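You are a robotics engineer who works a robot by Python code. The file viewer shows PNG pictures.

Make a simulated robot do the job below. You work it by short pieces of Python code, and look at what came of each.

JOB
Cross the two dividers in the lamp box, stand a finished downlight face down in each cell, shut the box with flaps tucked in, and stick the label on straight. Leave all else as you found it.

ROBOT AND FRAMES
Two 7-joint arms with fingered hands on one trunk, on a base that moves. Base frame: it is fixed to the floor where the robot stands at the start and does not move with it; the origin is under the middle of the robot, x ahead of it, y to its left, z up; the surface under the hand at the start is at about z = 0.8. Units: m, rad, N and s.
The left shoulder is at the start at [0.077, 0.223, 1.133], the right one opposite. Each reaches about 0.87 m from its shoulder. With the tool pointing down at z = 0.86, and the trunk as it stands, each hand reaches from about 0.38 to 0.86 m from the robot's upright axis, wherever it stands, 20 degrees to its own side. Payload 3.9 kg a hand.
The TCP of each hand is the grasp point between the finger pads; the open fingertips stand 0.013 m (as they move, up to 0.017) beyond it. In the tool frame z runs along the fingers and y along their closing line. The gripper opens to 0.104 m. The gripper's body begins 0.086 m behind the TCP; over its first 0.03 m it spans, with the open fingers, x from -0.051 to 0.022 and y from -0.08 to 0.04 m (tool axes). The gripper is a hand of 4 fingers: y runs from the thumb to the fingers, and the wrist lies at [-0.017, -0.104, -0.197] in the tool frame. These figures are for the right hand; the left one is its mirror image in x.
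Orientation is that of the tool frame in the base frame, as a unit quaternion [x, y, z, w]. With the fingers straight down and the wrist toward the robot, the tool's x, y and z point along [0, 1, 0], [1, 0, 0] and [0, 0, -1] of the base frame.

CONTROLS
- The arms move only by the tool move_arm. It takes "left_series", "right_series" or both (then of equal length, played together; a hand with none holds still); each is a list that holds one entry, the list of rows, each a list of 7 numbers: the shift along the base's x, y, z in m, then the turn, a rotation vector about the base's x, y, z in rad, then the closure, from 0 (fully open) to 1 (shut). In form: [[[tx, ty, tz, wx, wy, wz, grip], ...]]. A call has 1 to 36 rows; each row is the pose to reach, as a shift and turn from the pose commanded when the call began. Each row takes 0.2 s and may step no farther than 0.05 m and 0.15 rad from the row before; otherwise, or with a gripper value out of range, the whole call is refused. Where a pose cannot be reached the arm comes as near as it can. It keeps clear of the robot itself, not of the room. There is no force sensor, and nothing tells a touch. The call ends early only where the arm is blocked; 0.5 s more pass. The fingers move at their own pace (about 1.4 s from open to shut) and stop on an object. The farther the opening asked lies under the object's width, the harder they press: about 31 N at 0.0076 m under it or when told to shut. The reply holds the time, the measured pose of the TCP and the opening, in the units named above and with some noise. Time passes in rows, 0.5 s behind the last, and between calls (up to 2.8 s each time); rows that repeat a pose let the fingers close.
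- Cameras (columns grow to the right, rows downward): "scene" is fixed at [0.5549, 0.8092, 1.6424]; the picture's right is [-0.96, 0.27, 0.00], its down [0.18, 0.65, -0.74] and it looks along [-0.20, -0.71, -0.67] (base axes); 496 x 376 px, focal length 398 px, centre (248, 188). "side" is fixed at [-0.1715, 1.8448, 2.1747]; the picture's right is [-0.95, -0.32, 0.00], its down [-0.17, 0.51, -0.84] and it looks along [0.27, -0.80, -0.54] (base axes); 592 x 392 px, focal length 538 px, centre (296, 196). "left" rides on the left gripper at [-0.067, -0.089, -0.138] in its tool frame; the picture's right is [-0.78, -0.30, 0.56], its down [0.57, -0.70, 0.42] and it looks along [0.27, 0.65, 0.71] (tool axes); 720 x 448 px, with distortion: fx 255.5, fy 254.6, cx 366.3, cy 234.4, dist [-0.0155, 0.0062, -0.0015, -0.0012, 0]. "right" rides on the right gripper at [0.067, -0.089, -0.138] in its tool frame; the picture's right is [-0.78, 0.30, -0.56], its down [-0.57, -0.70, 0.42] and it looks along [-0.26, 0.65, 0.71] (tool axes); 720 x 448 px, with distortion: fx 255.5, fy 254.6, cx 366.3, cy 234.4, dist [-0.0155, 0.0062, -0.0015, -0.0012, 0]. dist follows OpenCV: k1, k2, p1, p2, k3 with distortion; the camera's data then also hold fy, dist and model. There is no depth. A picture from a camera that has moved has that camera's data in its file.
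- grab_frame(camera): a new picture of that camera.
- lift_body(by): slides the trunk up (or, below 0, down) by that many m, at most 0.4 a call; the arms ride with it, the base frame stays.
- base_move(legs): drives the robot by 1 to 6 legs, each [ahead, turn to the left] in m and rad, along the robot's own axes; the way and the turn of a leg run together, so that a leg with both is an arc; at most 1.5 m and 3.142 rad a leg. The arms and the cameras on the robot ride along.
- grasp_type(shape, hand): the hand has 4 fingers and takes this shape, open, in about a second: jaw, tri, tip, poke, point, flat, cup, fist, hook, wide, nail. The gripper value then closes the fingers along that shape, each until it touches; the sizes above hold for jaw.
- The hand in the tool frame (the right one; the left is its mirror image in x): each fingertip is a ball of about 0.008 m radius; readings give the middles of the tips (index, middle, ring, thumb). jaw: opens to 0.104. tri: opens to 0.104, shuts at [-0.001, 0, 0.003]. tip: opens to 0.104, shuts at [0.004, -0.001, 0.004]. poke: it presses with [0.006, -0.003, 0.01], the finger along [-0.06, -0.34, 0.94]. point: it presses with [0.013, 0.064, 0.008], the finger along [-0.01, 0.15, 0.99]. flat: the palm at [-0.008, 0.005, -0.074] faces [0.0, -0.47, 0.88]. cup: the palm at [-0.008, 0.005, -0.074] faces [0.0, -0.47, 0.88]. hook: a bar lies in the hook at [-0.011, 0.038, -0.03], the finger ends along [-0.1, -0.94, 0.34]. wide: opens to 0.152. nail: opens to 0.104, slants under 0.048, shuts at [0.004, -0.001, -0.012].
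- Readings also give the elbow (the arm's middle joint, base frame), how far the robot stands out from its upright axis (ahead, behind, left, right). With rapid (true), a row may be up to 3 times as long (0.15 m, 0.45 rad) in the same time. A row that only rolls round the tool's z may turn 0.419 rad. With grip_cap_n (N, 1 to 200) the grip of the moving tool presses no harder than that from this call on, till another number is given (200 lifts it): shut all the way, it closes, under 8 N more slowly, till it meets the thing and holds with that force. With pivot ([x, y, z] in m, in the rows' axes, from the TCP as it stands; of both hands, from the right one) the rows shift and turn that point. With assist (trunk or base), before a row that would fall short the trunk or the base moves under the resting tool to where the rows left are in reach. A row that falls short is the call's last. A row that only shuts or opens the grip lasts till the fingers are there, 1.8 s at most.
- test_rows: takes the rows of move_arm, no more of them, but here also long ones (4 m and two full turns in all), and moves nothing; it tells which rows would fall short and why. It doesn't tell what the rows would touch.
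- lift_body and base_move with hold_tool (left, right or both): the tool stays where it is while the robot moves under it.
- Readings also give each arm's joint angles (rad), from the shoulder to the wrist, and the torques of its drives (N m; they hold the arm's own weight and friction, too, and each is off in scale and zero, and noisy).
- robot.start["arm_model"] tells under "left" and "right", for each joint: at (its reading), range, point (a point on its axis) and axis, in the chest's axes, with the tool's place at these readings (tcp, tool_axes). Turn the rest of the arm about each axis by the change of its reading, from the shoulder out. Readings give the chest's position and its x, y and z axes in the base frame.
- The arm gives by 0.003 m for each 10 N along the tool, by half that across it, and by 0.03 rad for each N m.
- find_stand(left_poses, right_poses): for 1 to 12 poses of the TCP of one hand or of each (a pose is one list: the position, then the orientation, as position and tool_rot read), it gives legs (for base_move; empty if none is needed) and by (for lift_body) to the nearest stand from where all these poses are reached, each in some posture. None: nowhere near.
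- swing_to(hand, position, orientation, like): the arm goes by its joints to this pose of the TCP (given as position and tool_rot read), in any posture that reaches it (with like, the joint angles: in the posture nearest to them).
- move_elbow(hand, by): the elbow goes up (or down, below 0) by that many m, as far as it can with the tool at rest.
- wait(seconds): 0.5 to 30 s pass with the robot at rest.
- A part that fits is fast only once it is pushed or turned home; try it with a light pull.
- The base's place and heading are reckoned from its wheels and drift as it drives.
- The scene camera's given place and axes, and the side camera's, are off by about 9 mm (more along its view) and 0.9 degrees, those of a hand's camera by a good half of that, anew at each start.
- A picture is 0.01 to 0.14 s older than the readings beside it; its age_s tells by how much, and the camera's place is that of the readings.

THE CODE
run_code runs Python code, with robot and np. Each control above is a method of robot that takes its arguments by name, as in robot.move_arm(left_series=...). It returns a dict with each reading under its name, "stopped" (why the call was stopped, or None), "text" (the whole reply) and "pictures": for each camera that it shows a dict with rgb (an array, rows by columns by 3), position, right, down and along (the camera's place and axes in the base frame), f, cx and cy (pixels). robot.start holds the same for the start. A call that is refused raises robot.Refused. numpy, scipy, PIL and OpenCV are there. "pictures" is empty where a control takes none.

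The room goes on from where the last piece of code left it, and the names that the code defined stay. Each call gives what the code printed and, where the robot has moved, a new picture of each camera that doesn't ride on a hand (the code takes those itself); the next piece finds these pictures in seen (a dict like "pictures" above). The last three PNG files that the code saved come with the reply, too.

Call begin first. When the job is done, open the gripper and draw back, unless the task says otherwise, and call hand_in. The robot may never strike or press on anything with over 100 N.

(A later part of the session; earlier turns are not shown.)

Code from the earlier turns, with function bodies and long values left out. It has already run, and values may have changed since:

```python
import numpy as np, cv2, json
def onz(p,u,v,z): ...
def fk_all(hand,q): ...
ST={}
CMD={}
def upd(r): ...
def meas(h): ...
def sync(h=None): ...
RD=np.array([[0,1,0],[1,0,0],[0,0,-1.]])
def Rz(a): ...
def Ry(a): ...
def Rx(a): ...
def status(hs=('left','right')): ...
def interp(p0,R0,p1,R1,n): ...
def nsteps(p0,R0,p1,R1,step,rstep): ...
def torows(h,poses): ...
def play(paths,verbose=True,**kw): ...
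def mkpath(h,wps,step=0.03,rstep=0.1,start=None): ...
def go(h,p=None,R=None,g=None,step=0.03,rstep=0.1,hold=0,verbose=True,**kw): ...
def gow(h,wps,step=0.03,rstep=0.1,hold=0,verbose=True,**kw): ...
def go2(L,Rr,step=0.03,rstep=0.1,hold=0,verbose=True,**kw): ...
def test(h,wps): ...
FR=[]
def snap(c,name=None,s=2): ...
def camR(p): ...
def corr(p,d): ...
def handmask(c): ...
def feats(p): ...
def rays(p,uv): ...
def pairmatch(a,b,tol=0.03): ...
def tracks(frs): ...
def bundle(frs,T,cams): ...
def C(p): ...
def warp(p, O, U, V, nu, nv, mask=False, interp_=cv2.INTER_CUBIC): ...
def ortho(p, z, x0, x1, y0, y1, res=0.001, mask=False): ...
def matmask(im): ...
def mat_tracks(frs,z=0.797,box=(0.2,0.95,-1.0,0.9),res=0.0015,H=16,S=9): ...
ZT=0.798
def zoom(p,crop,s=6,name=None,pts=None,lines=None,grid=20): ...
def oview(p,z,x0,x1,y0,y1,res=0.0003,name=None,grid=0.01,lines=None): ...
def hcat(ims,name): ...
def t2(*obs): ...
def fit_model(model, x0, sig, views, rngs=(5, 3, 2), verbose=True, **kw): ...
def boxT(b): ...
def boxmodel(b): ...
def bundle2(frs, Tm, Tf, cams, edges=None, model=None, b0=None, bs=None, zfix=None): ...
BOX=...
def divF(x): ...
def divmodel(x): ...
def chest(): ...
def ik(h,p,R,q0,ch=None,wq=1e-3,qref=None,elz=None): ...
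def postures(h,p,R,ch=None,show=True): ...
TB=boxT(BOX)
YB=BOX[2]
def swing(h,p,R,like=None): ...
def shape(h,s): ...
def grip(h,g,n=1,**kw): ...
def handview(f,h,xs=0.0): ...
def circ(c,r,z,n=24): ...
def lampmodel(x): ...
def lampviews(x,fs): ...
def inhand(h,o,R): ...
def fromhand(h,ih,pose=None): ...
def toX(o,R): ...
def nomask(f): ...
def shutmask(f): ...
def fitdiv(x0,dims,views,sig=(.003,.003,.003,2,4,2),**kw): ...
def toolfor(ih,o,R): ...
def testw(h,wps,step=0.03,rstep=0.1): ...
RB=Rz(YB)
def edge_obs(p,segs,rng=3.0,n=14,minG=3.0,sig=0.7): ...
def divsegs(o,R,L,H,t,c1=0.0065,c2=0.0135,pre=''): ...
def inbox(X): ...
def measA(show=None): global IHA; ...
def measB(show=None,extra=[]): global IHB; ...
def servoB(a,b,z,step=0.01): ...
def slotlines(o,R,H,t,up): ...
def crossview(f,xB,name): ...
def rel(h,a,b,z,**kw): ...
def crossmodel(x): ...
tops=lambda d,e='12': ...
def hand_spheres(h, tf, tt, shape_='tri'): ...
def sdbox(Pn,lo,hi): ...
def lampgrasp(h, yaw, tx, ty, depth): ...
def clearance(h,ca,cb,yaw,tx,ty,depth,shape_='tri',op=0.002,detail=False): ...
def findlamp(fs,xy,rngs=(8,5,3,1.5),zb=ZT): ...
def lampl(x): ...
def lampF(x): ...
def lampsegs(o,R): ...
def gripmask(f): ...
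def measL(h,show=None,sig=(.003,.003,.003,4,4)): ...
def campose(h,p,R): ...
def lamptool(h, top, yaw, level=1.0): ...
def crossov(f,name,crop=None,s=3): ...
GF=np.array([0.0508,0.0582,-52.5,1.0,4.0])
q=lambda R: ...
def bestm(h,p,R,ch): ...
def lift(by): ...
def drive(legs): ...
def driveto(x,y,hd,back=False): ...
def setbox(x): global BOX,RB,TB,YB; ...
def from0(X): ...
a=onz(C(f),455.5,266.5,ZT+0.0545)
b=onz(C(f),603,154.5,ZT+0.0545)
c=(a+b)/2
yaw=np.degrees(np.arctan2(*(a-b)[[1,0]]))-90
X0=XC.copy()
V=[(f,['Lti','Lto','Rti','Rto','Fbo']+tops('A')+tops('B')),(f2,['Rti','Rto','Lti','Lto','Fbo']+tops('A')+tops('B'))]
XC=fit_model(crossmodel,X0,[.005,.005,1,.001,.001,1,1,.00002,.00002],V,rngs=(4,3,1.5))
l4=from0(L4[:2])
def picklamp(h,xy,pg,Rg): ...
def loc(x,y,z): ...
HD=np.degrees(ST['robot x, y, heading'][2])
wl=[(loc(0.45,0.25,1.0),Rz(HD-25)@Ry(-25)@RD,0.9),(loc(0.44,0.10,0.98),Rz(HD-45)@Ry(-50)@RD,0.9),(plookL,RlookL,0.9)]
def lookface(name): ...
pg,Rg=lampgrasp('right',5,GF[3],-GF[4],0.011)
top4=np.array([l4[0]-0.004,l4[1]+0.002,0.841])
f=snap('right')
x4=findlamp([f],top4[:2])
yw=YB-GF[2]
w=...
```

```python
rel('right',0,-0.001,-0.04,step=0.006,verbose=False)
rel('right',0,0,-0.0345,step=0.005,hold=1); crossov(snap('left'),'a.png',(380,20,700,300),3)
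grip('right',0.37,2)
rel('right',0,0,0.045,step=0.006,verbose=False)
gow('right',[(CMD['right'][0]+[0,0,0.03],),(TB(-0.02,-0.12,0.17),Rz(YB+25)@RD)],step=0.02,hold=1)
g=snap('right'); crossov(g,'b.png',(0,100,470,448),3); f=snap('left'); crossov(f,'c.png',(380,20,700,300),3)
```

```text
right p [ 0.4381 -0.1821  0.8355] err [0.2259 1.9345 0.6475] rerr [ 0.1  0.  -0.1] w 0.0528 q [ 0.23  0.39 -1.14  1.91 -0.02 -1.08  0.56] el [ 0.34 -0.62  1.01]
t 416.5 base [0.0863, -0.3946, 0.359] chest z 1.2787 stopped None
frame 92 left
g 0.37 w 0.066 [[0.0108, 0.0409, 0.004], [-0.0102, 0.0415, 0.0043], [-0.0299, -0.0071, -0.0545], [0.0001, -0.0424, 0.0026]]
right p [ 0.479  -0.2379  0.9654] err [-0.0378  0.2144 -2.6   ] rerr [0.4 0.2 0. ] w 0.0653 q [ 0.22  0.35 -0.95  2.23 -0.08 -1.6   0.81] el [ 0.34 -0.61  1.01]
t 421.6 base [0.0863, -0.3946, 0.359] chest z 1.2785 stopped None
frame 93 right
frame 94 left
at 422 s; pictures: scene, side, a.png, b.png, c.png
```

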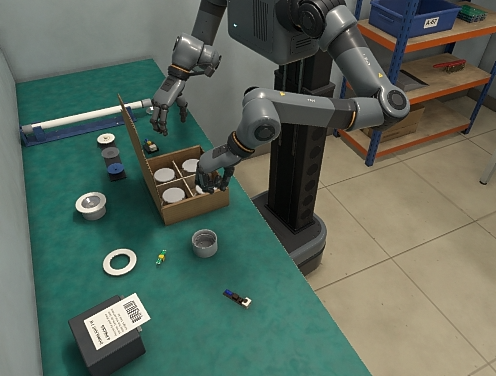

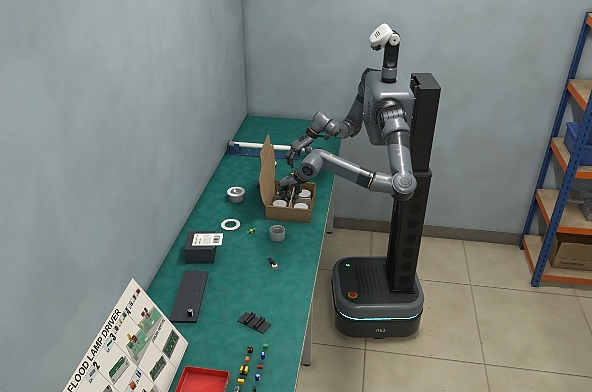

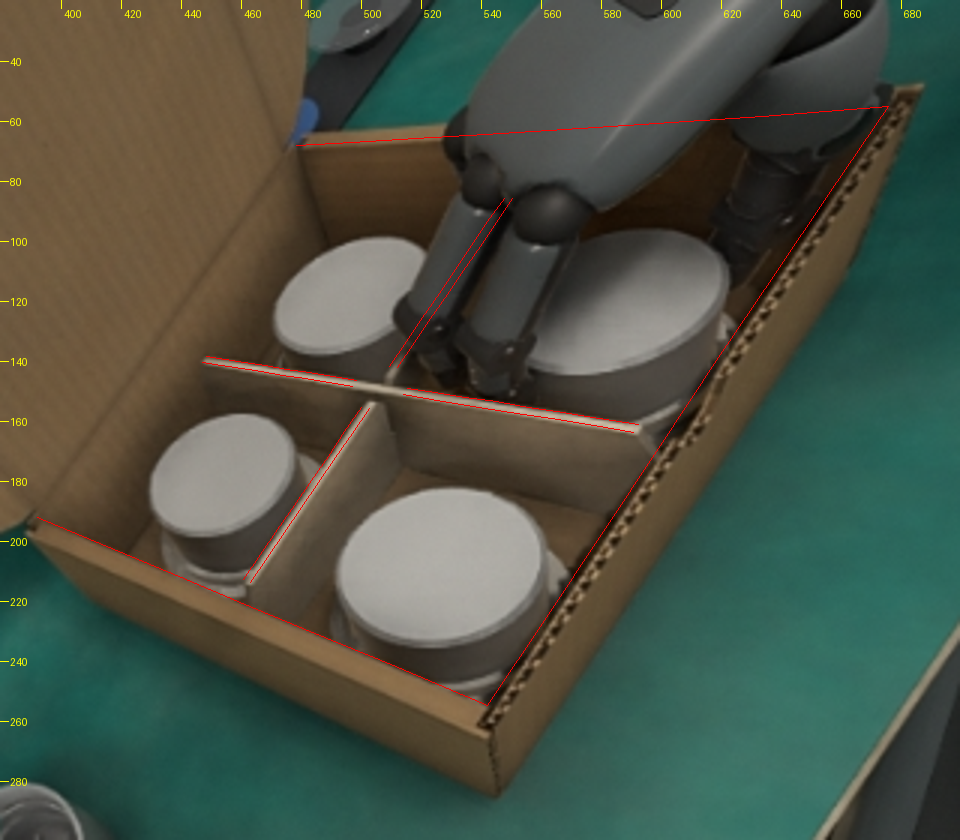

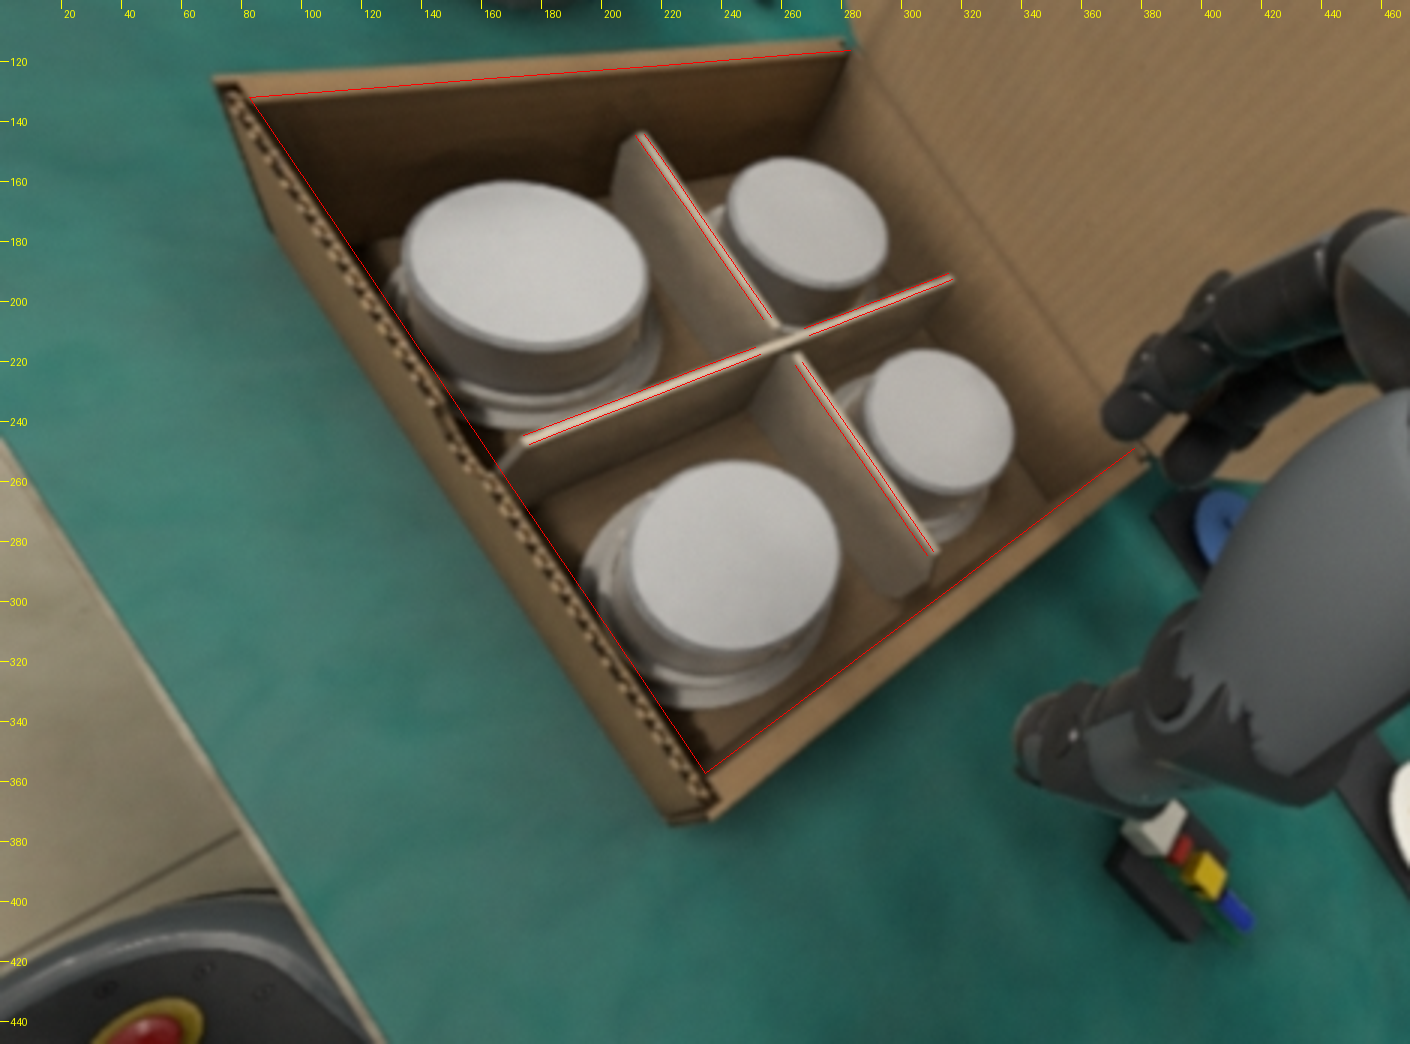

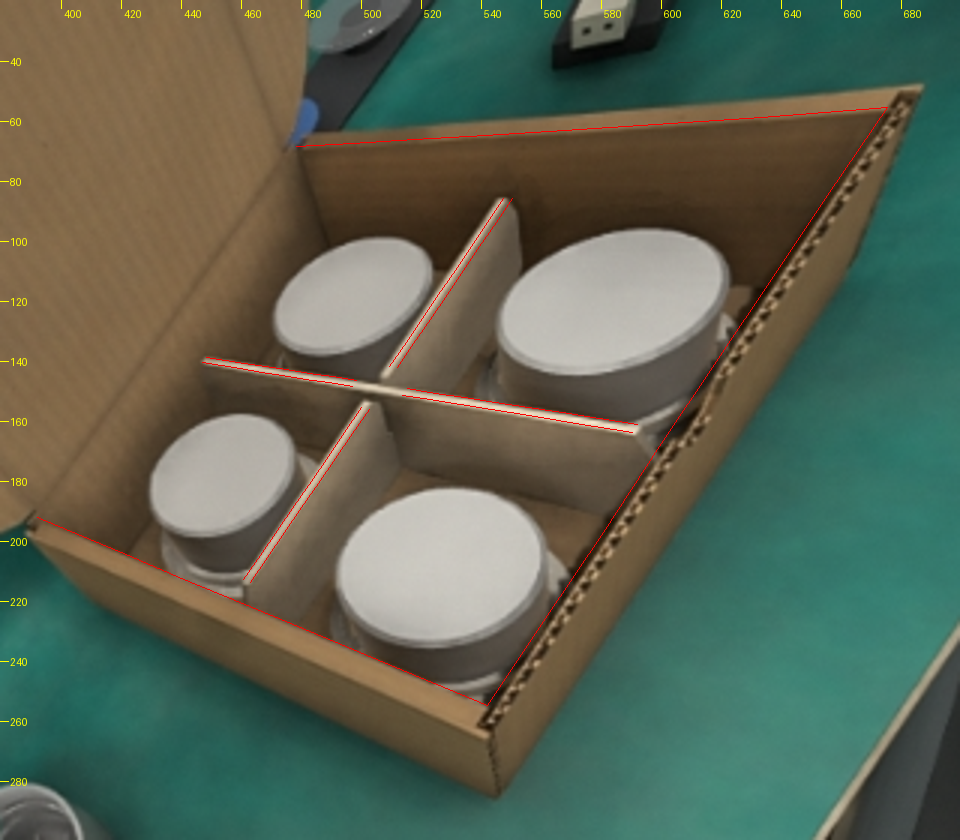

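```python
go('right',loc(0.46,-0.10,1.0),Rz(HD)@RD,g=0.8,verbose=False); go('right',loc(0.46,-0.26,1.03),Rz(HD)@RD)
go('left',loc(0.44,0.26,1.03),Rz(HD)@RD,g=0.8)
lift(0.20)
S=TB(-0.49,0,0); print(S)
driveto(S[0],S[1],YB,back=True)
lift(-0.17)
f=shutmask(snap('left')); g=snap('right'); crossov(f,'a.png',(250,0,720,448),3)
```

```text
right p [ 0.607  -0.4763  1.0288] err [-1.3223  0.1091 -1.2   ] rerr [ 0.4 -0.   0.2] w 0.0208 q [-0.07  0.6  -0.13  2.46  0.36 -1.6   0.52] el [ 0.29 -0.73  1.04]
t 424.6 base [0.0863, -0.3946, 0.359] chest z 1.2796 stopped None
left p [0.4069 0.0034 1.0289] err [-0.0015 -0.0134 -1.1   ] rerr [-0.  0.  0.] w 0.0188 q [-0.12  0.43 -0.1   2.51  0.26 -1.67  0.38] el [ 0.03 -0.05  1.01]
t 426.5 base [0.0863, -0.3946, 0.359] chest z 1.28 stopped None
left p [0.4086 0.0036 1.2279] err [0. 0. 0.] rerr [0. 0. 0.] w 0.0188 q [-0.11  0.42 -0.1   2.51  0.25 -1.68  0.38] el [ 0.03 -0.05  1.21]
right p [ 0.6079 -0.4754  1.2277] err [0. 0. 0.] rerr [0. 0. 0.] w 0.0208 q [-0.07  0.61 -0.14  2.46  0.36 -1.6   0.53] el [ 0.3  -0.73  1.24]
t 429.5 base [0.0863, -0.3946, 0.359] chest z 1.4788 stopped None
[-0.0051 -0.2078  0.798 ]
left p [0.396  0.1267 1.2279] err [0. 0. 0.] rerr [0. 0. 0.] w 0.0188 q [-0.11  0.42 -0.1   2.51  0.25 -1.68  0.38] el [0.01 0.14 1.21]
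right p [ 0.4994 -0.3822  1.2274] err [0. 0. 0.] rerr [0. 0. 0.] w 0.0208 q [-0.07  0.61 -0.14  2.46  0.36 -1.6   0.53] el [ 0.15 -0.57  1.24]
t 438.1 base [0.0076, -0.2026, 0.165] chest z 1.4787 stopped None
left p [0.3952 0.1279 1.0585] err [0. 0. 0.] rerr [0. 0. 0.] w 0.0188 q [-0.12  0.42 -0.1   2.51  0.25 -1.68  0.38] el [0.02 0.15 1.04]
right p [ 0.4984 -0.3813  1.0588] err [0. 0. 0.] rerr [0. 0. 0.] w 0.0208 q [-0.07  0.61 -0.13  2.46  0.36 -1.6   0.53] el [ 0.14 -0.57  1.07]
t 440.8 base [0.0076, -0.2026, 0.163] chest z 1.3078 stopped None
frame 95 left
frame 96 right
at 441 s; pictures: scene, side, a.png
```

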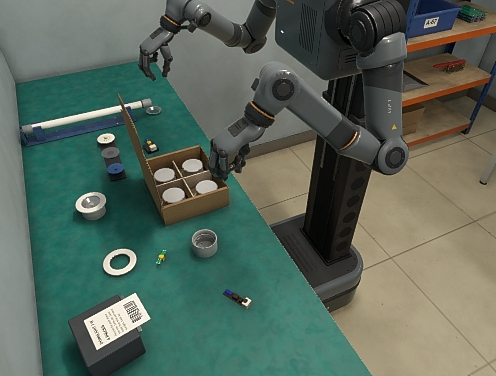

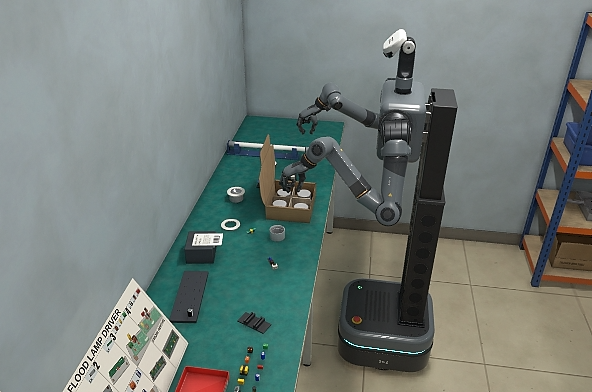

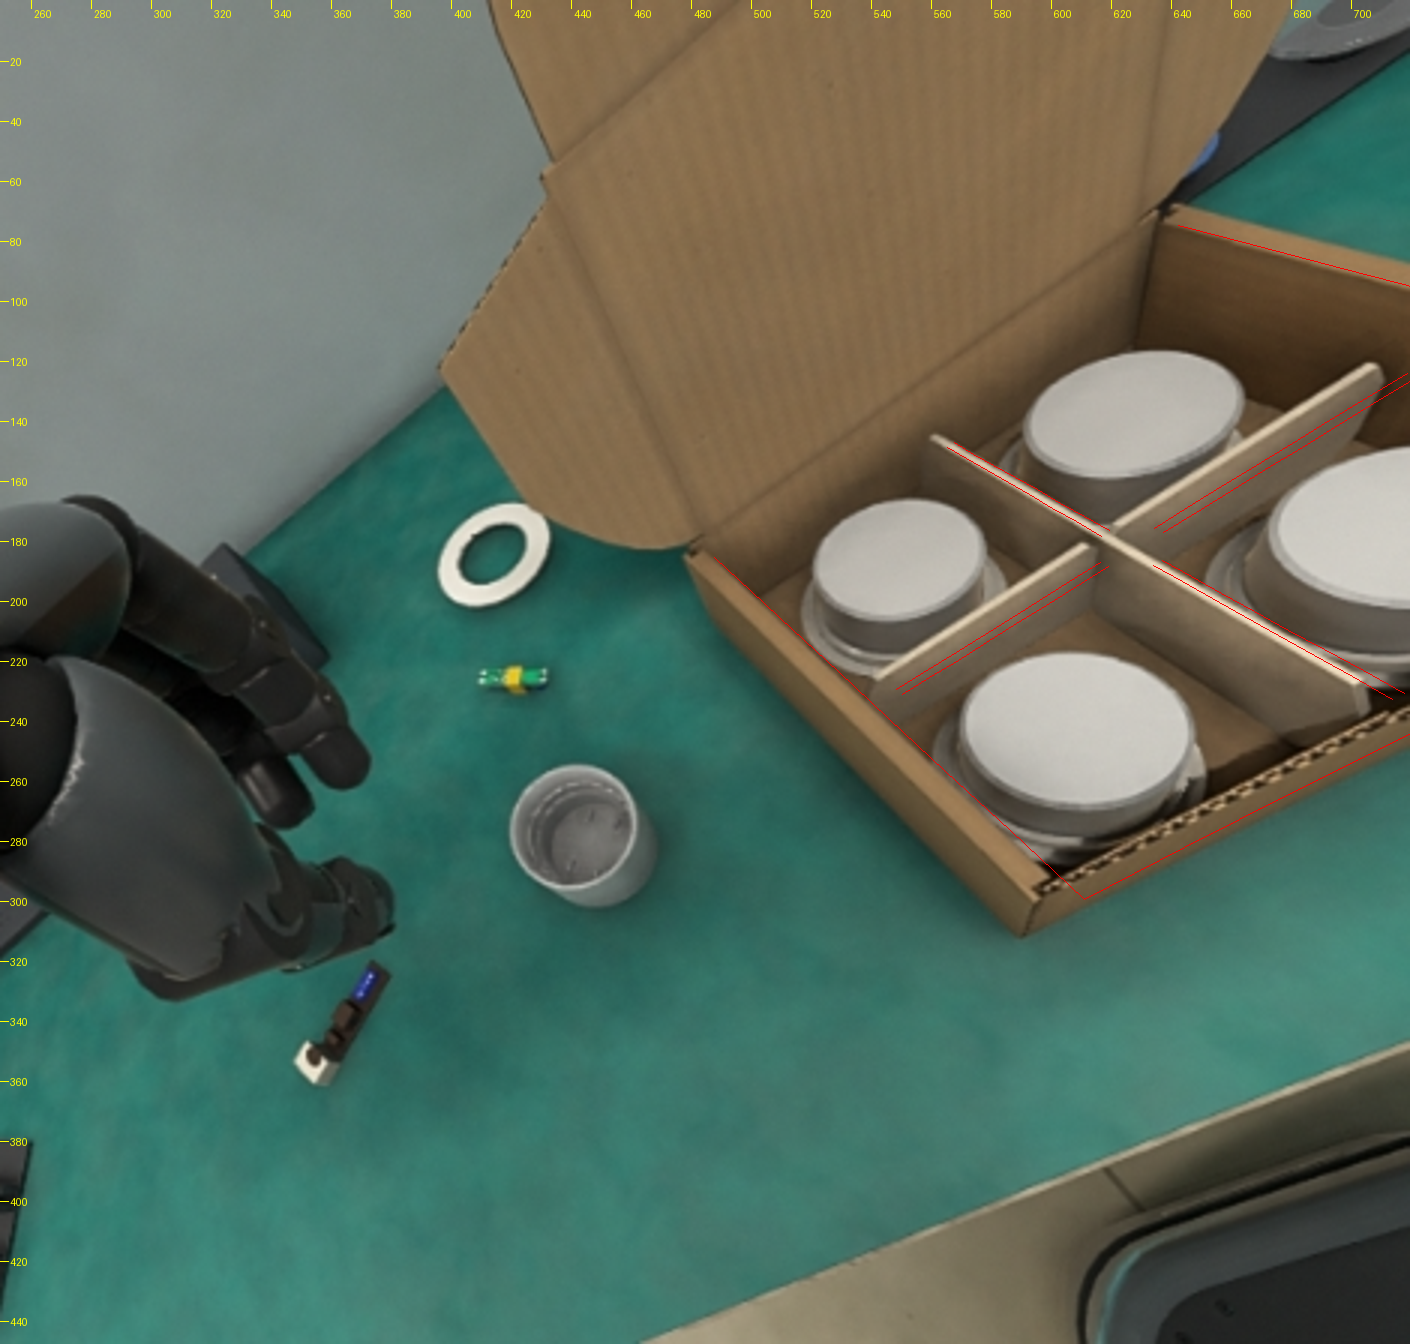

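```python
HD=np.degrees(ST['robot x, y, heading'][2])
go('left',TB(-0.06,0.13,0.24),Rz(YB-10)@Ry(-15)@RD,hold=1); f2=shutmask(snap('left'))
go('right',TB(-0.06,-0.15,0.24),Rz(YB+10)@Ry(-15)@RD,hold=1); g2=snap('right')
def rmask(f):
    m=np.full((448,720),255,np.uint8); poly=np.array([(0,200),(280,158),(345,195),(382,260),(386,305),(345,335),(300,345),(240,305),(130,448),(0,448)])
    if f['cam']=='right': poly=np.c_[734-poly[:,0],poly[:,1]+8]
    cv2.fillPoly(m,[poly.astype(np.int32)],0); f['mask']=m; return f
rmask(g2); rmask(f2)
a=onz(C(f),541,225.5,ZT+0.0545); b=onz(C(f),707,122,ZT+0.0545); c=(a+b)/2; yaw=np.degrees(np.arctan2(*(a-b)[[1,0]]))-90; print(c,yaw)
X0=XC.copy(); X0[:2]=c[:2]; X0[2]=yaw
V=[(f,['Lti','Lto','Rti','Rto','Fbo']+tops('A')+tops('B')),(f2,['Rti','Rto','Lti','Lto','Fbo']+tops('A')+tops('B')),(g2,['Rti','Rto','Lti','Lto','Fbo']+tops('A')+tops('B'))]
XC=fit_model(crossmodel,X0,[.005,.005,1,.001,.001,1,1,.00002,.00002],V,rngs=(4,3,1.5)); setbox(XC)
HA,HZ=0.0965,0.072
SIDE=[(0.002,0.002),(0.005,0.012),(0.018,0.028),(0.045,0.043),(0.082,0.060),(0.162,0.060),(0.183,0.002)]
def lidun(th):
    t=np.radians(th); return np.array([-np.cos(t),0,np.sin(t)]),np.array([-np.sin(t),0,-np.cos(t)])
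def lidpt(th,s,b,n=0):
    u,nn=lidun(th); return TB(*(np.array([HA,b,HZ])+s*u+n*nn))
def sidept(th,ph,sg,s,d,off=0):
    # off: distance from the flap's mid-plane, positive on its outer (back) side
    p=np.radians(ph); return lidpt(th,s,sg*(0.102+d*np.cos(p)+off*np.sin(p)),d*np.sin(p)-off*np.cos(p))
def frontpt(th,ph,b,d,off=0):
    p=np.radians(ph); return lidpt(th,0.189+d*np.cos(p)+off*np.sin(p),b,d*np.sin(p)-off*np.cos(p))
def lidmodel(x):
    th,pl,pr,pf=x[:4]; M={}
    for n,sg,ph in(('l',1,pl),('r',-1,pr)):
        Q=[sidept(th,ph,sg,s,d) for s,d in SIDE]
        for i in range(len(Q)-1): M[n+str(i)]=(Q[i],Q[i+1])
        M[n+'c']=(lidpt(th,0,sg*0.102),lidpt(th,0.189,sg*0.102))
        M['f'+n]=(frontpt(th,pf,sg*0.098,0),frontpt(th,pf,sg*0.098,0.043)); M['fk'+n]=(frontpt(th,pf,sg*0.098,0.043),frontpt(th,pf,sg*0.092,0.058)); M['fm'+n]=(frontpt(th,pf,sg*0.092,0.058),frontpt(th,pf,sg*0.078,0.063))
    M['fc']=(lidpt(th,0.189,0.102),lidpt(th,0.189,-0.102)); M['ft']=(frontpt(th,pf,0.078,0.063),frontpt(th,pf,-0.078,0.063))
    return M
LID=np.array([95.,0,0,0])
def lidov(f,name=None,x=None,crop=(0,0,720,448),s=2,box=True):
    M=lidmodel(LID if x is None else x); B=boxmodel(BOX)
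    return zoom(f,crop,s,name,lines=list(M.values())+([B[k] for k in('Fti','Lti','Rti')] if box else []))
LID=fit_model(lidmodel,LID,[5,3,3,3],[(f,['l3','l4','l5','r3']),(f2,['l4','l5','r3','r4','r5','fl','ft','fr']),(g2,['l3','l4','l5','r5','fl','ft','fr'])],rngs=(8,5,3))
lidov(f2,'a.png'); lidov(g2,'b.png')
```

```text
!!! STOP None
time_s: 441.6
left hand out of reach, approached as far as the arm can: row 2 (row 2: the arm would meet the robot's body; short by 0.006 m and 0.017 rad)
left joints allow a turn about the tool's z of: [0.0, 0.0]
left p [0.3947 0.0843 1.0508] err [ 1.5282 84.24   12.8   ] rerr [-0.9  9.6  5.5] w 0.0188 q [-0.19 -0.15 -0.21  2.51 -0.18 -1.61 -0.07] el [ 0.02 -0.02  1.02]
t 441.6 base [0.0076, -0.2027, 0.163] chest z 1.3079 stopped None
Traceback (most recent call last):
  File "code65", line 3, in <module>
    go('left',TB(-0.06,0.13,0.24),Rz(YB-10)@Ry(-15)@RD,hold=1); f2=shutmask(snap('left'))
    ~~^^^^^^^^^^^^^^^^^^^^^^^^^^^^^^^^^^^^^^^^^^^^^^^^^^^^^^^^
  File "code4", line 34, in go
    return play({h:ps},verbose,**kw)
  File "code4", line 22, in play
    raise RuntimeError('stopped')
RuntimeError: stopped
at 442 s; pictures: scene, side
```

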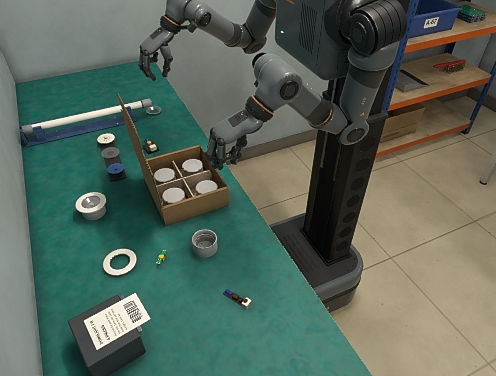

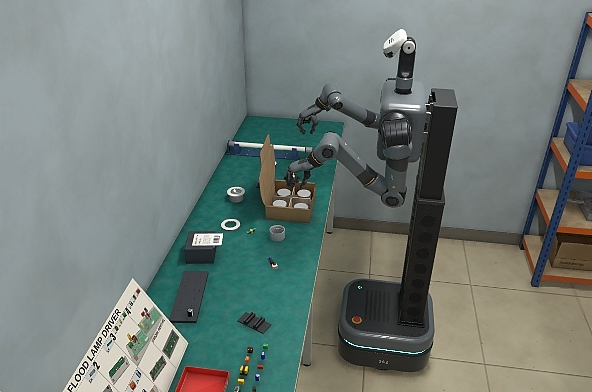

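```python
drive([[-0.09,0]])
HD=np.degrees(ST['robot x, y, heading'][2])
def reposture(h,p,R,k=1):
    ps=postures(h,p,R,show=False); swing(h,p,R,ps[k][0])
go('left',TB(-0.07,0.22,0.25),Rz(YB)@RD); reposture('left',CMD['left'][0],Rz(YB)@RD,1)
f=shutmask(snap('left'))
go('left',TB(-0.07,0.13,0.24),Rz(YB-10)@Ry(-15)@RD,hold=1); f2=shutmask(snap('left'))
go('right',TB(-0.07,-0.15,0.24),Rz(YB+10)@Ry(-15)@RD,hold=1); g2=snap('right')
def rmask(f):
    m=np.full((448,720),255,np.uint8); poly=np.array([(0,200),(280,158),(345,195),(382,260),(386,305),(345,335),(300,345),(240,305),(130,448),(0,448)])
    if f['cam']=='right': poly=np.c_[734-poly[:,0],poly[:,1]+8]
    cv2.fillPoly(m,[poly.astype(np.int32)],0); f['mask']=m; return f
rmask(g2); rmask(f2)
X0=XC.copy(); X0[:3]=[0.485,-0.112,10.2]
V=[(f,['Lti','Lto','Rti','Rto','Fbo']+tops('A')+tops('B')),(f2,['Rti','Rto','Lti','Lto','Fbo']+tops('A')+tops('B')),(g2,['Rti','Rto','Lti','Lto','Fbo']+tops('A')+tops('B'))]
XC=fit_model(crossmodel,X0,[.005,.005,1,.001,.001,1,1,.00002,.00002],V,rngs=(8,6,4,3,1.5)); setbox(XC)
HA,HZ=0.0965,0.072
SIDE=[(0.002,0.002),(0.005,0.012),(0.018,0.028),(0.045,0.043),(0.082,0.060),(0.162,0.060),(0.183,0.002)]
def lidun(th):
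    t=np.radians(th); return np.array([-np.cos(t),0,np.sin(t)]),np.array([-np.sin(t),0,-np.cos(t)])
def lidpt(th,s,b,n=0):
    u,nn=lidun(th); return TB(*(np.array([HA,b,HZ])+s*u+n*nn))
def sidept(th,ph,sg,s,d,off=0):
    # off: distance from the flap's mid-plane, positive on its outer (back) side
    p=np.radians(ph); return lidpt(th,s,sg*(0.102+d*np.cos(p)+off*np.sin(p)),d*np.sin(p)-off*np.cos(p))
def frontpt(th,ph,b,d,off=0):
    p=np.radians(ph); return lidpt(th,0.189+d*np.cos(p)+off*np.sin(p),b,d*np.sin(p)-off*np.cos(p))
def lidmodel(x):
    th,pl,pr,pf=x[:4]; M={}
    for n,sg,ph in(('l',1,pl),('r',-1,pr)):
        Q=[sidept(th,ph,sg,s,d) for s,d in SIDE]
        for i in range(len(Q)-1): M[n+str(i)]=(Q[i],Q[i+1])
        M[n+'c']=(lidpt(th,0,sg*0.102),lidpt(th,0.189,sg*0.102))
        M['f'+n]=(frontpt(th,pf,sg*0.098,0),frontpt(th,pf,sg*0.098,0.043)); M['fk'+n]=(frontpt(th,pf,sg*0.098,0.043),frontpt(th,pf,sg*0.092,0.058)); M['fm'+n]=(frontpt(th,pf,sg*0.092,0.058),frontpt(th,pf,sg*0.078,0.063))
    M['fc']=(lidpt(th,0.189,0.102),lidpt(th,0.189,-0.102)); M['ft']=(frontpt(th,pf,0.078,0.063),frontpt(th,pf,-0.078,0.063))
    return M
LID=np.array([95.,0,0,0])
def lidov(f,name=None,x=None,crop=(0,0,720,448),s=2,box=True):
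    M=lidmodel(LID if x is None else x); B=boxmodel(BOX)
    return zoom(f,crop,s,name,lines=list(M.values())+([B[k] for k in('Fti','Lti','Rti')] if box else []))
LID=fit_model(lidmodel,LID,[5,3,3,3],[(f,['l3','l4','l5','r3']),(f2,['l4','l5','r3','r4','r5','fl','ft','fr']),(g2,['l3','l4','l5','r5','fl','ft','fr'])],rngs=(8,5,3))
lidov(f2,'a.png'); lidov(g2,'b.png')
```

```text
left p [0.3047 0.0688 1.0501] err [0. 0. 0.] rerr [0. 0. 0.] w 0.0188 q [-0.19 -0.15 -0.21  2.51 -0.18 -1.61 -0.07] el [-0.07 -0.04  1.02]
right p [ 0.4101 -0.3973  1.0582] err [0. 0. 0.] rerr [0. 0. 0.] w 0.0208 q [-0.07  0.61 -0.13  2.46  0.36 -1.6   0.53] el [ 0.06 -0.59  1.07]
t 443.3 base [-0.0894, -0.215, 0.167] chest z 1.307 stopped None
left p [0.3672 0.086  1.0488] err [ 0.617  -0.6223  0.8   ] rerr [-0. -0. -0.] w 0.0188 q [ 0.08  0.05 -0.13  2.27 -0.06 -1.71  0.17] el [-0.    0.03  1.02]
t 444.5 base [-0.0894, -0.215, 0.167] chest z 1.3086 stopped None
left p [0.3676 0.0872 1.0474] err [ 1.017   0.5777 -0.6   ] rerr [ 0.2 -0.3  0.1] w 0.0188 q [ 0.11  0.8  -0.34  2.36  0.39 -1.52  0.78] el [-0.03  0.22  1.1 ]
t 446.3 base [-0.0894, -0.215, 0.167] chest z 1.3081 stopped None
frame 97 left
left p [ 0.3832 -0.0003  1.0374] err [-0.1468  1.5026 -0.6   ] rerr [0.2 0.2 0.3] w 0.0188 q [ 0.06  0.72 -0.61  2.37 -0.   -1.25  0.82] el [-0.04  0.2   1.08]
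t 447.7 base [-0.0894, -0.215, 0.167] chest z 1.3068 stopped None
frame 98 left
right p [ 0.4355 -0.2765  1.0378] err [-0.0008  0.4026 -0.2   ] rerr [-0.1  0.1  0.2] w 0.0208 q [-0.01  0.53 -0.48  2.35  0.04 -1.24  0.55] el [ 0.06 -0.55  1.05]
t 449.9 base [-0.0894, -0.215, 0.167] chest z 1.3068 stopped None
frame 99 right
fit [ 0.4842 -0.114  10.435   0.0016 -0.0001  0.2213  0.2631  0.0545  0.0545] [(173, 0.3), (182, 0.87), (182, 0.3)]
fit [95.4283 -0.5234  0.3431  1.0878] [(44, 0.74), (87, 0.43), (92, 0.24)]
at 450 s; pictures: scene, side, a.png, b.png
```

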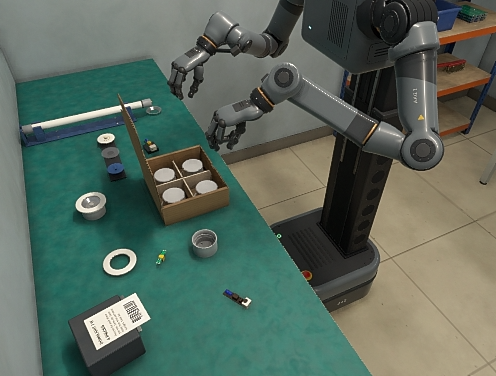

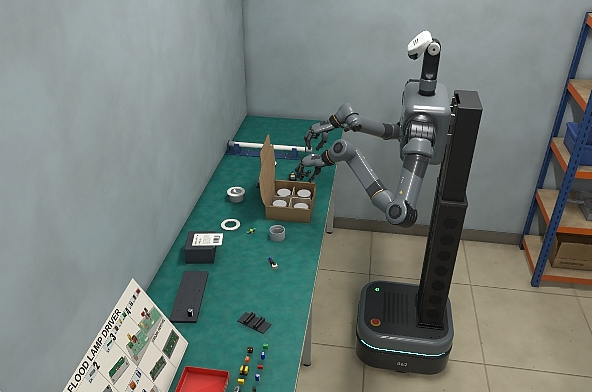

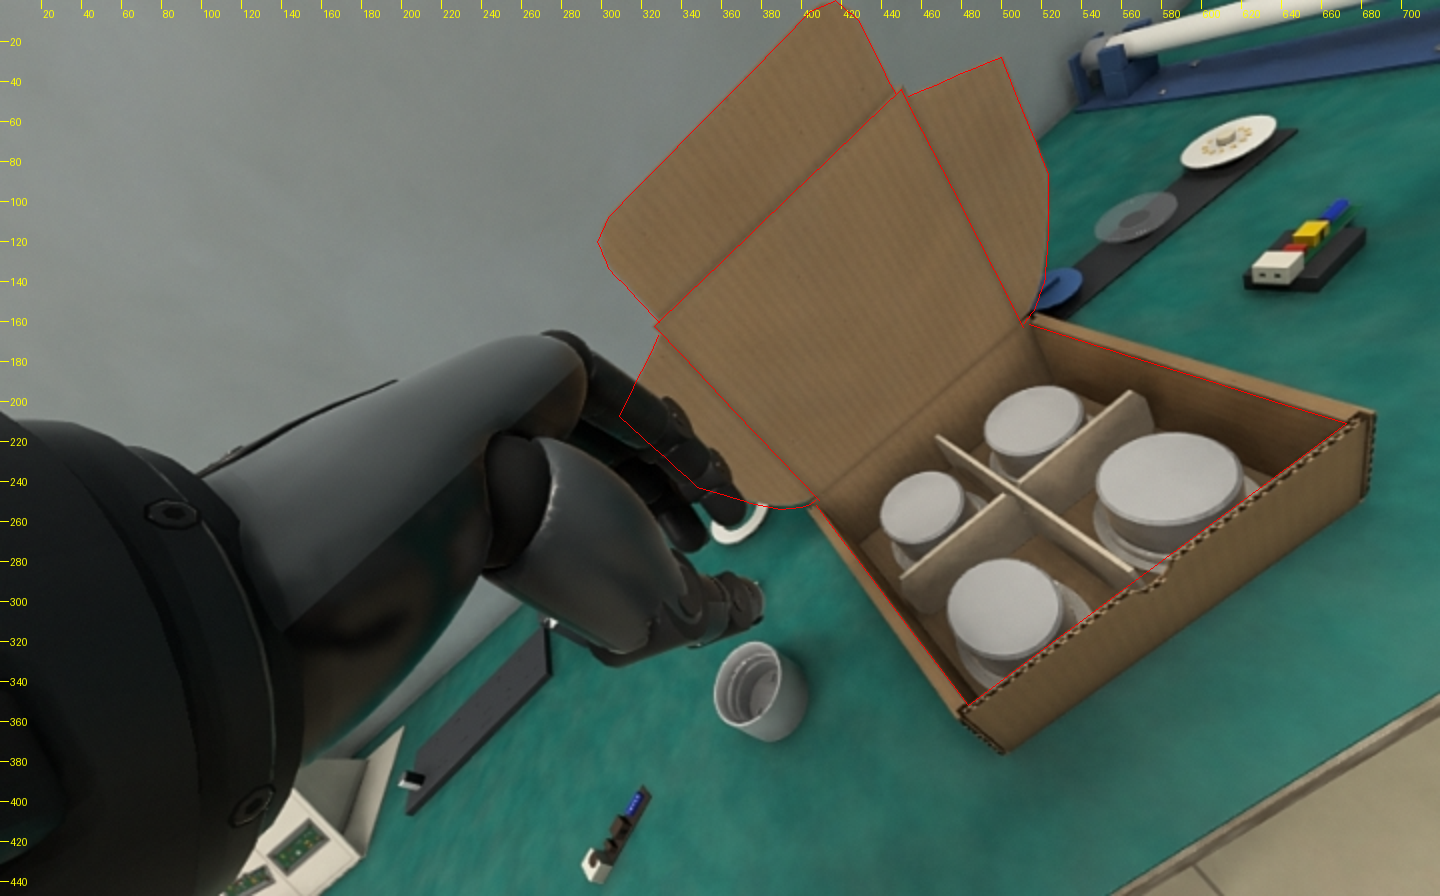

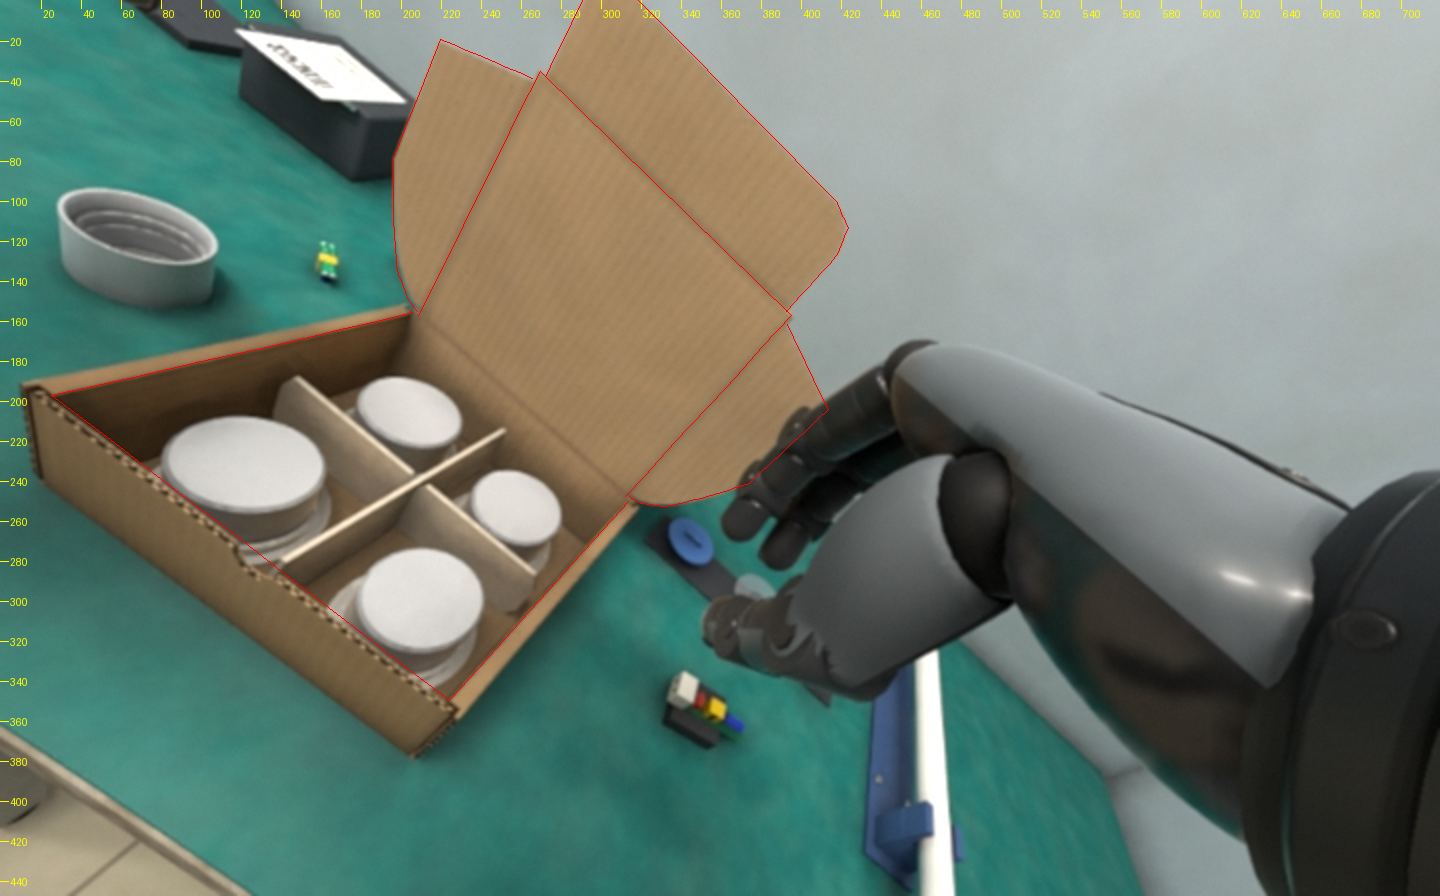

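```python
def polydist(Pn,poly):
    poly=np.array(poly); o=poly[0]; n=np.cross(poly[len(poly)//2]-o,poly[-1]-o); n/=np.linalg.norm(n); e1=(poly[-1]-o)/np.linalg.norm(poly[-1]-o); e2=np.cross(n,e1)
    q=np.c_[(poly-o)@e1,(poly-o)@e2]; p2=np.c_[(Pn-o)@e1,(Pn-o)@e2]; h=(Pn-o)@n
    d=np.full(len(Pn),9.); inside=np.zeros(len(Pn),bool)
    for i in range(len(q)):
        A,B=q[i],q[(i+1)%len(q)]; t=np.clip(((p2-A)@(B-A))/((B-A)@(B-A)),0,1); d=np.minimum(d,np.linalg.norm(p2-A-t[:,None]*(B-A),axis=1))
        cond=((A[1]>p2[:,1])!=(B[1]>p2[:,1]))&(p2[:,0]<(B[0]-A[0])*(p2[:,1]-A[1])/(B[1]-A[1]+1e-12)+A[0]); inside^=cond
    d[inside]=0; return np.hypot(d,h)-0.0015
def lidpolys(x):
    th,pl,pr,pf=x[:4]
    return {'lid':[lidpt(th,0,0.102),lidpt(th,0.189,0.102),lidpt(th,0.189,-0.102),lidpt(th,0,-0.102)],
     'L':[sidept(th,pl,1,s,d) for s,d in SIDE],'R':[sidept(th,pr,-1,s,d) for s,d in SIDE],
     'F':[frontpt(th,pf,b,d) for b,d in((0.098,0),(0.098,0.043),(0.092,0.058),(0.078,0.063),(-0.078,0.063),(-0.092,0.058),(-0.098,0.043),(-0.098,0))]}
HSH={'left':'tri','right':'tri'}
def hs(h,p,R,g,sh=None):
    t=0.008+0.052*(1-g); S=hand_spheres(h,t,t,sh or HSH[h]); return S[:,:3]@R.T+p,S[:,3]
def clear(h,p,R,g,x,sh=None):
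    Pn,r=hs(h,p,R,g,sh); d={k:(polydist(Pn,v)-r).min() for k,v in lidpolys(x).items()}
    Pb=(Pn-TB(0,0,0))@RB; d['box']=(sdbox(Pb,[-0.099,-0.115,0],[0.098,0.115,0.072])-r).min(); d['table']=(Pn[:,2]-ZT-r).min()
    return {k:round(float(v)*1000) for k,v in d.items()}
def idx(h,g): 
    t=0.008+0.052*(1-g); return np.array([(-1 if h=='left' else 1)*np.interp(t,[0.008,0.06],[0.0075,0.012]),t,0.004])
def tipto(h,X,R,g): return np.array(X)-R@idx(h,g)
th=LID[0]
Rp=Rz(YB-20)@RD
for ph in(0,20,45,70,90,105,120,135):
    X=sidept(th,ph,1,0.145,0.048,0.010); p=tipto('left',X,Rp,0)
    print(ph,(inbox(X)*1000).round(),clear('left',p,Rp,0,[th,ph,0,0],'tip'))
Rs=Rz(YB+15)@Ry(-60)@RD; ps_=tipto('right',lidpt(th,0.14,-0.02,0.013),Rs,0.95); print(clear('right',ps_,Rs,0.95,LID))
test('right',[(ps_,Rs)])
```

```text
0 [120. 150. 215.] {'lid': 37, 'L': -2, 'R': 242, 'F': 41, 'box': 141, 'table': 207}
20 [103. 151. 217.] {'lid': 38, 'L': -2, 'R': 243, 'F': 43, 'box': 141, 'table': 209}
45 [ 83. 143. 219.] {'lid': 37, 'L': -1, 'R': 238, 'F': 44, 'box': 141, 'table': 210}
70 [ 69. 128. 220.] {'lid': 37, 'L': -1, 'R': 225, 'F': 44, 'box': 140, 'table': 212}
90 [ 62. 112. 221.] {'lid': 36, 'L': -1, 'R': 210, 'F': 43, 'box': 140, 'table': 212}
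105 [ 61.  99. 221.] {'lid': 36, 'L': -1, 'R': 198, 'F': 42, 'box': 140, 'table': 212}
120 [ 64.  87. 221.] {'lid': 34, 'L': -2, 'R': 185, 'F': 39, 'box': 140, 'table': 212}
135 [ 69.  75. 220.] {'lid': 28, 'L': -2, 'R': 173, 'F': 34, 'box': 140, 'table': 212}
{'lid': -2, 'L': 112, 'R': 40, 'F': 21, 'box': 91, 'table': 162}
every row is in reach
right fingertips at the last pose, as now bent (base frame): [[0.585, -0.114, 1.017], [0.593, -0.132, 1.017], [0.544, -0.176, 1.024], [0.571, -0.13, 0.986]]
at 450 s; pictures: scene, side
```

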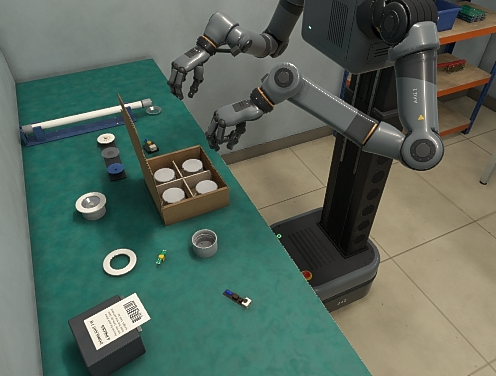

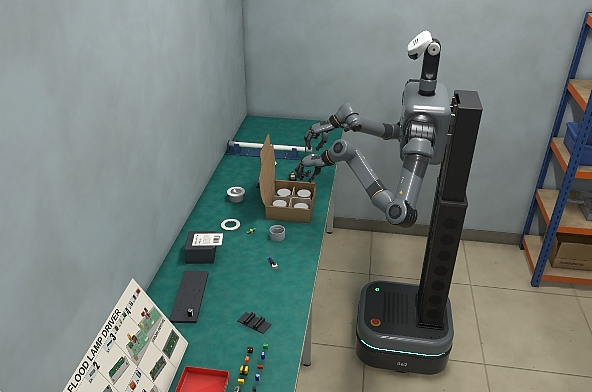

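```python
shape('left','tip'); HSH['left']='tip'
ps_=tipto('right',lidpt(th,0.14,-0.03,0.018),Rs,0.95)
gow('right',[(ps_+RB@np.array([-0.06,0,0]),Rs,0.95),(ps_,Rs)],step=0.02)
def sidearc(h,th,ph,off=0.010,s=0.145,d=0.048):
    sg=1 if h=='left' else -1; R=Rz(YB-20*sg)@RD
    return tipto(h,sidept(th,ph,sg,s,d,off),R,0),R
p0,Rp=sidearc('left',th,0,0.022)
w=[(p0+RB@np.array([-0.08,0.09,0.03]),Rp),(p0+RB@np.array([0,0.06,0.02]),Rp),(p0,Rp)]
print([min(clear('left',p,R,0,LID).values()) for p,R,_ in mkpath('left',w)])
assert testw('left',w); gow('left',w,step=0.025)
gow('left',[sidearc('left',th,ph) for ph in range(0,51,5)],step=0.005,hold=1)
g=rmask(snap('right')); f=snap('left')
lidov(g,'a.png',[th,50,0,0]); lidov(f,'b.png',[th,50,0,0])
```

```text
right p [ 0.5753 -0.1381  1.0039] err [-0.0375 -0.449   0.0049] rerr [-0.1  0.3 -0.1] w 0.0062 q [ 0.31  0.42 -0.66  1.37 -1.81 -0.43  2.36] el [ 0.15 -0.5   1.06]
t 454.3 base [-0.0894, -0.215, 0.167] chest z 1.3072 stopped None
[113, 100, 89, 82, 82, 89, 67, 50, 43, 26, 13, 9]
every row is in reach
left p [0.5297 0.0792 1.0146] err [-0.0881 -0.0134 -1.6685] rerr [-0.2  0.1 -0.3] w 0.0926 q [ 0.58  0.73 -0.55  1.71  0.72 -1.18  0.37] el [0.1  0.21 1.14]
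t 458.2 base [-0.0894, -0.215, 0.167] chest z 1.3086 stopped None
left p [0.4806 0.0616 1.0204] err [ 0.3396  1.1531 -0.8201] rerr [-0.2  0.3  0.1] w 0.0918 q [ 0.46  0.78 -0.52  1.93  0.66 -1.25  0.46] el [0.07 0.22 1.13]
t 461.7 base [-0.0894, -0.215, 0.167] chest z 1.3085 stopped None
frame 100 right
frame 101 left
at 463 s; pictures: scene, side, a.png, b.png
```

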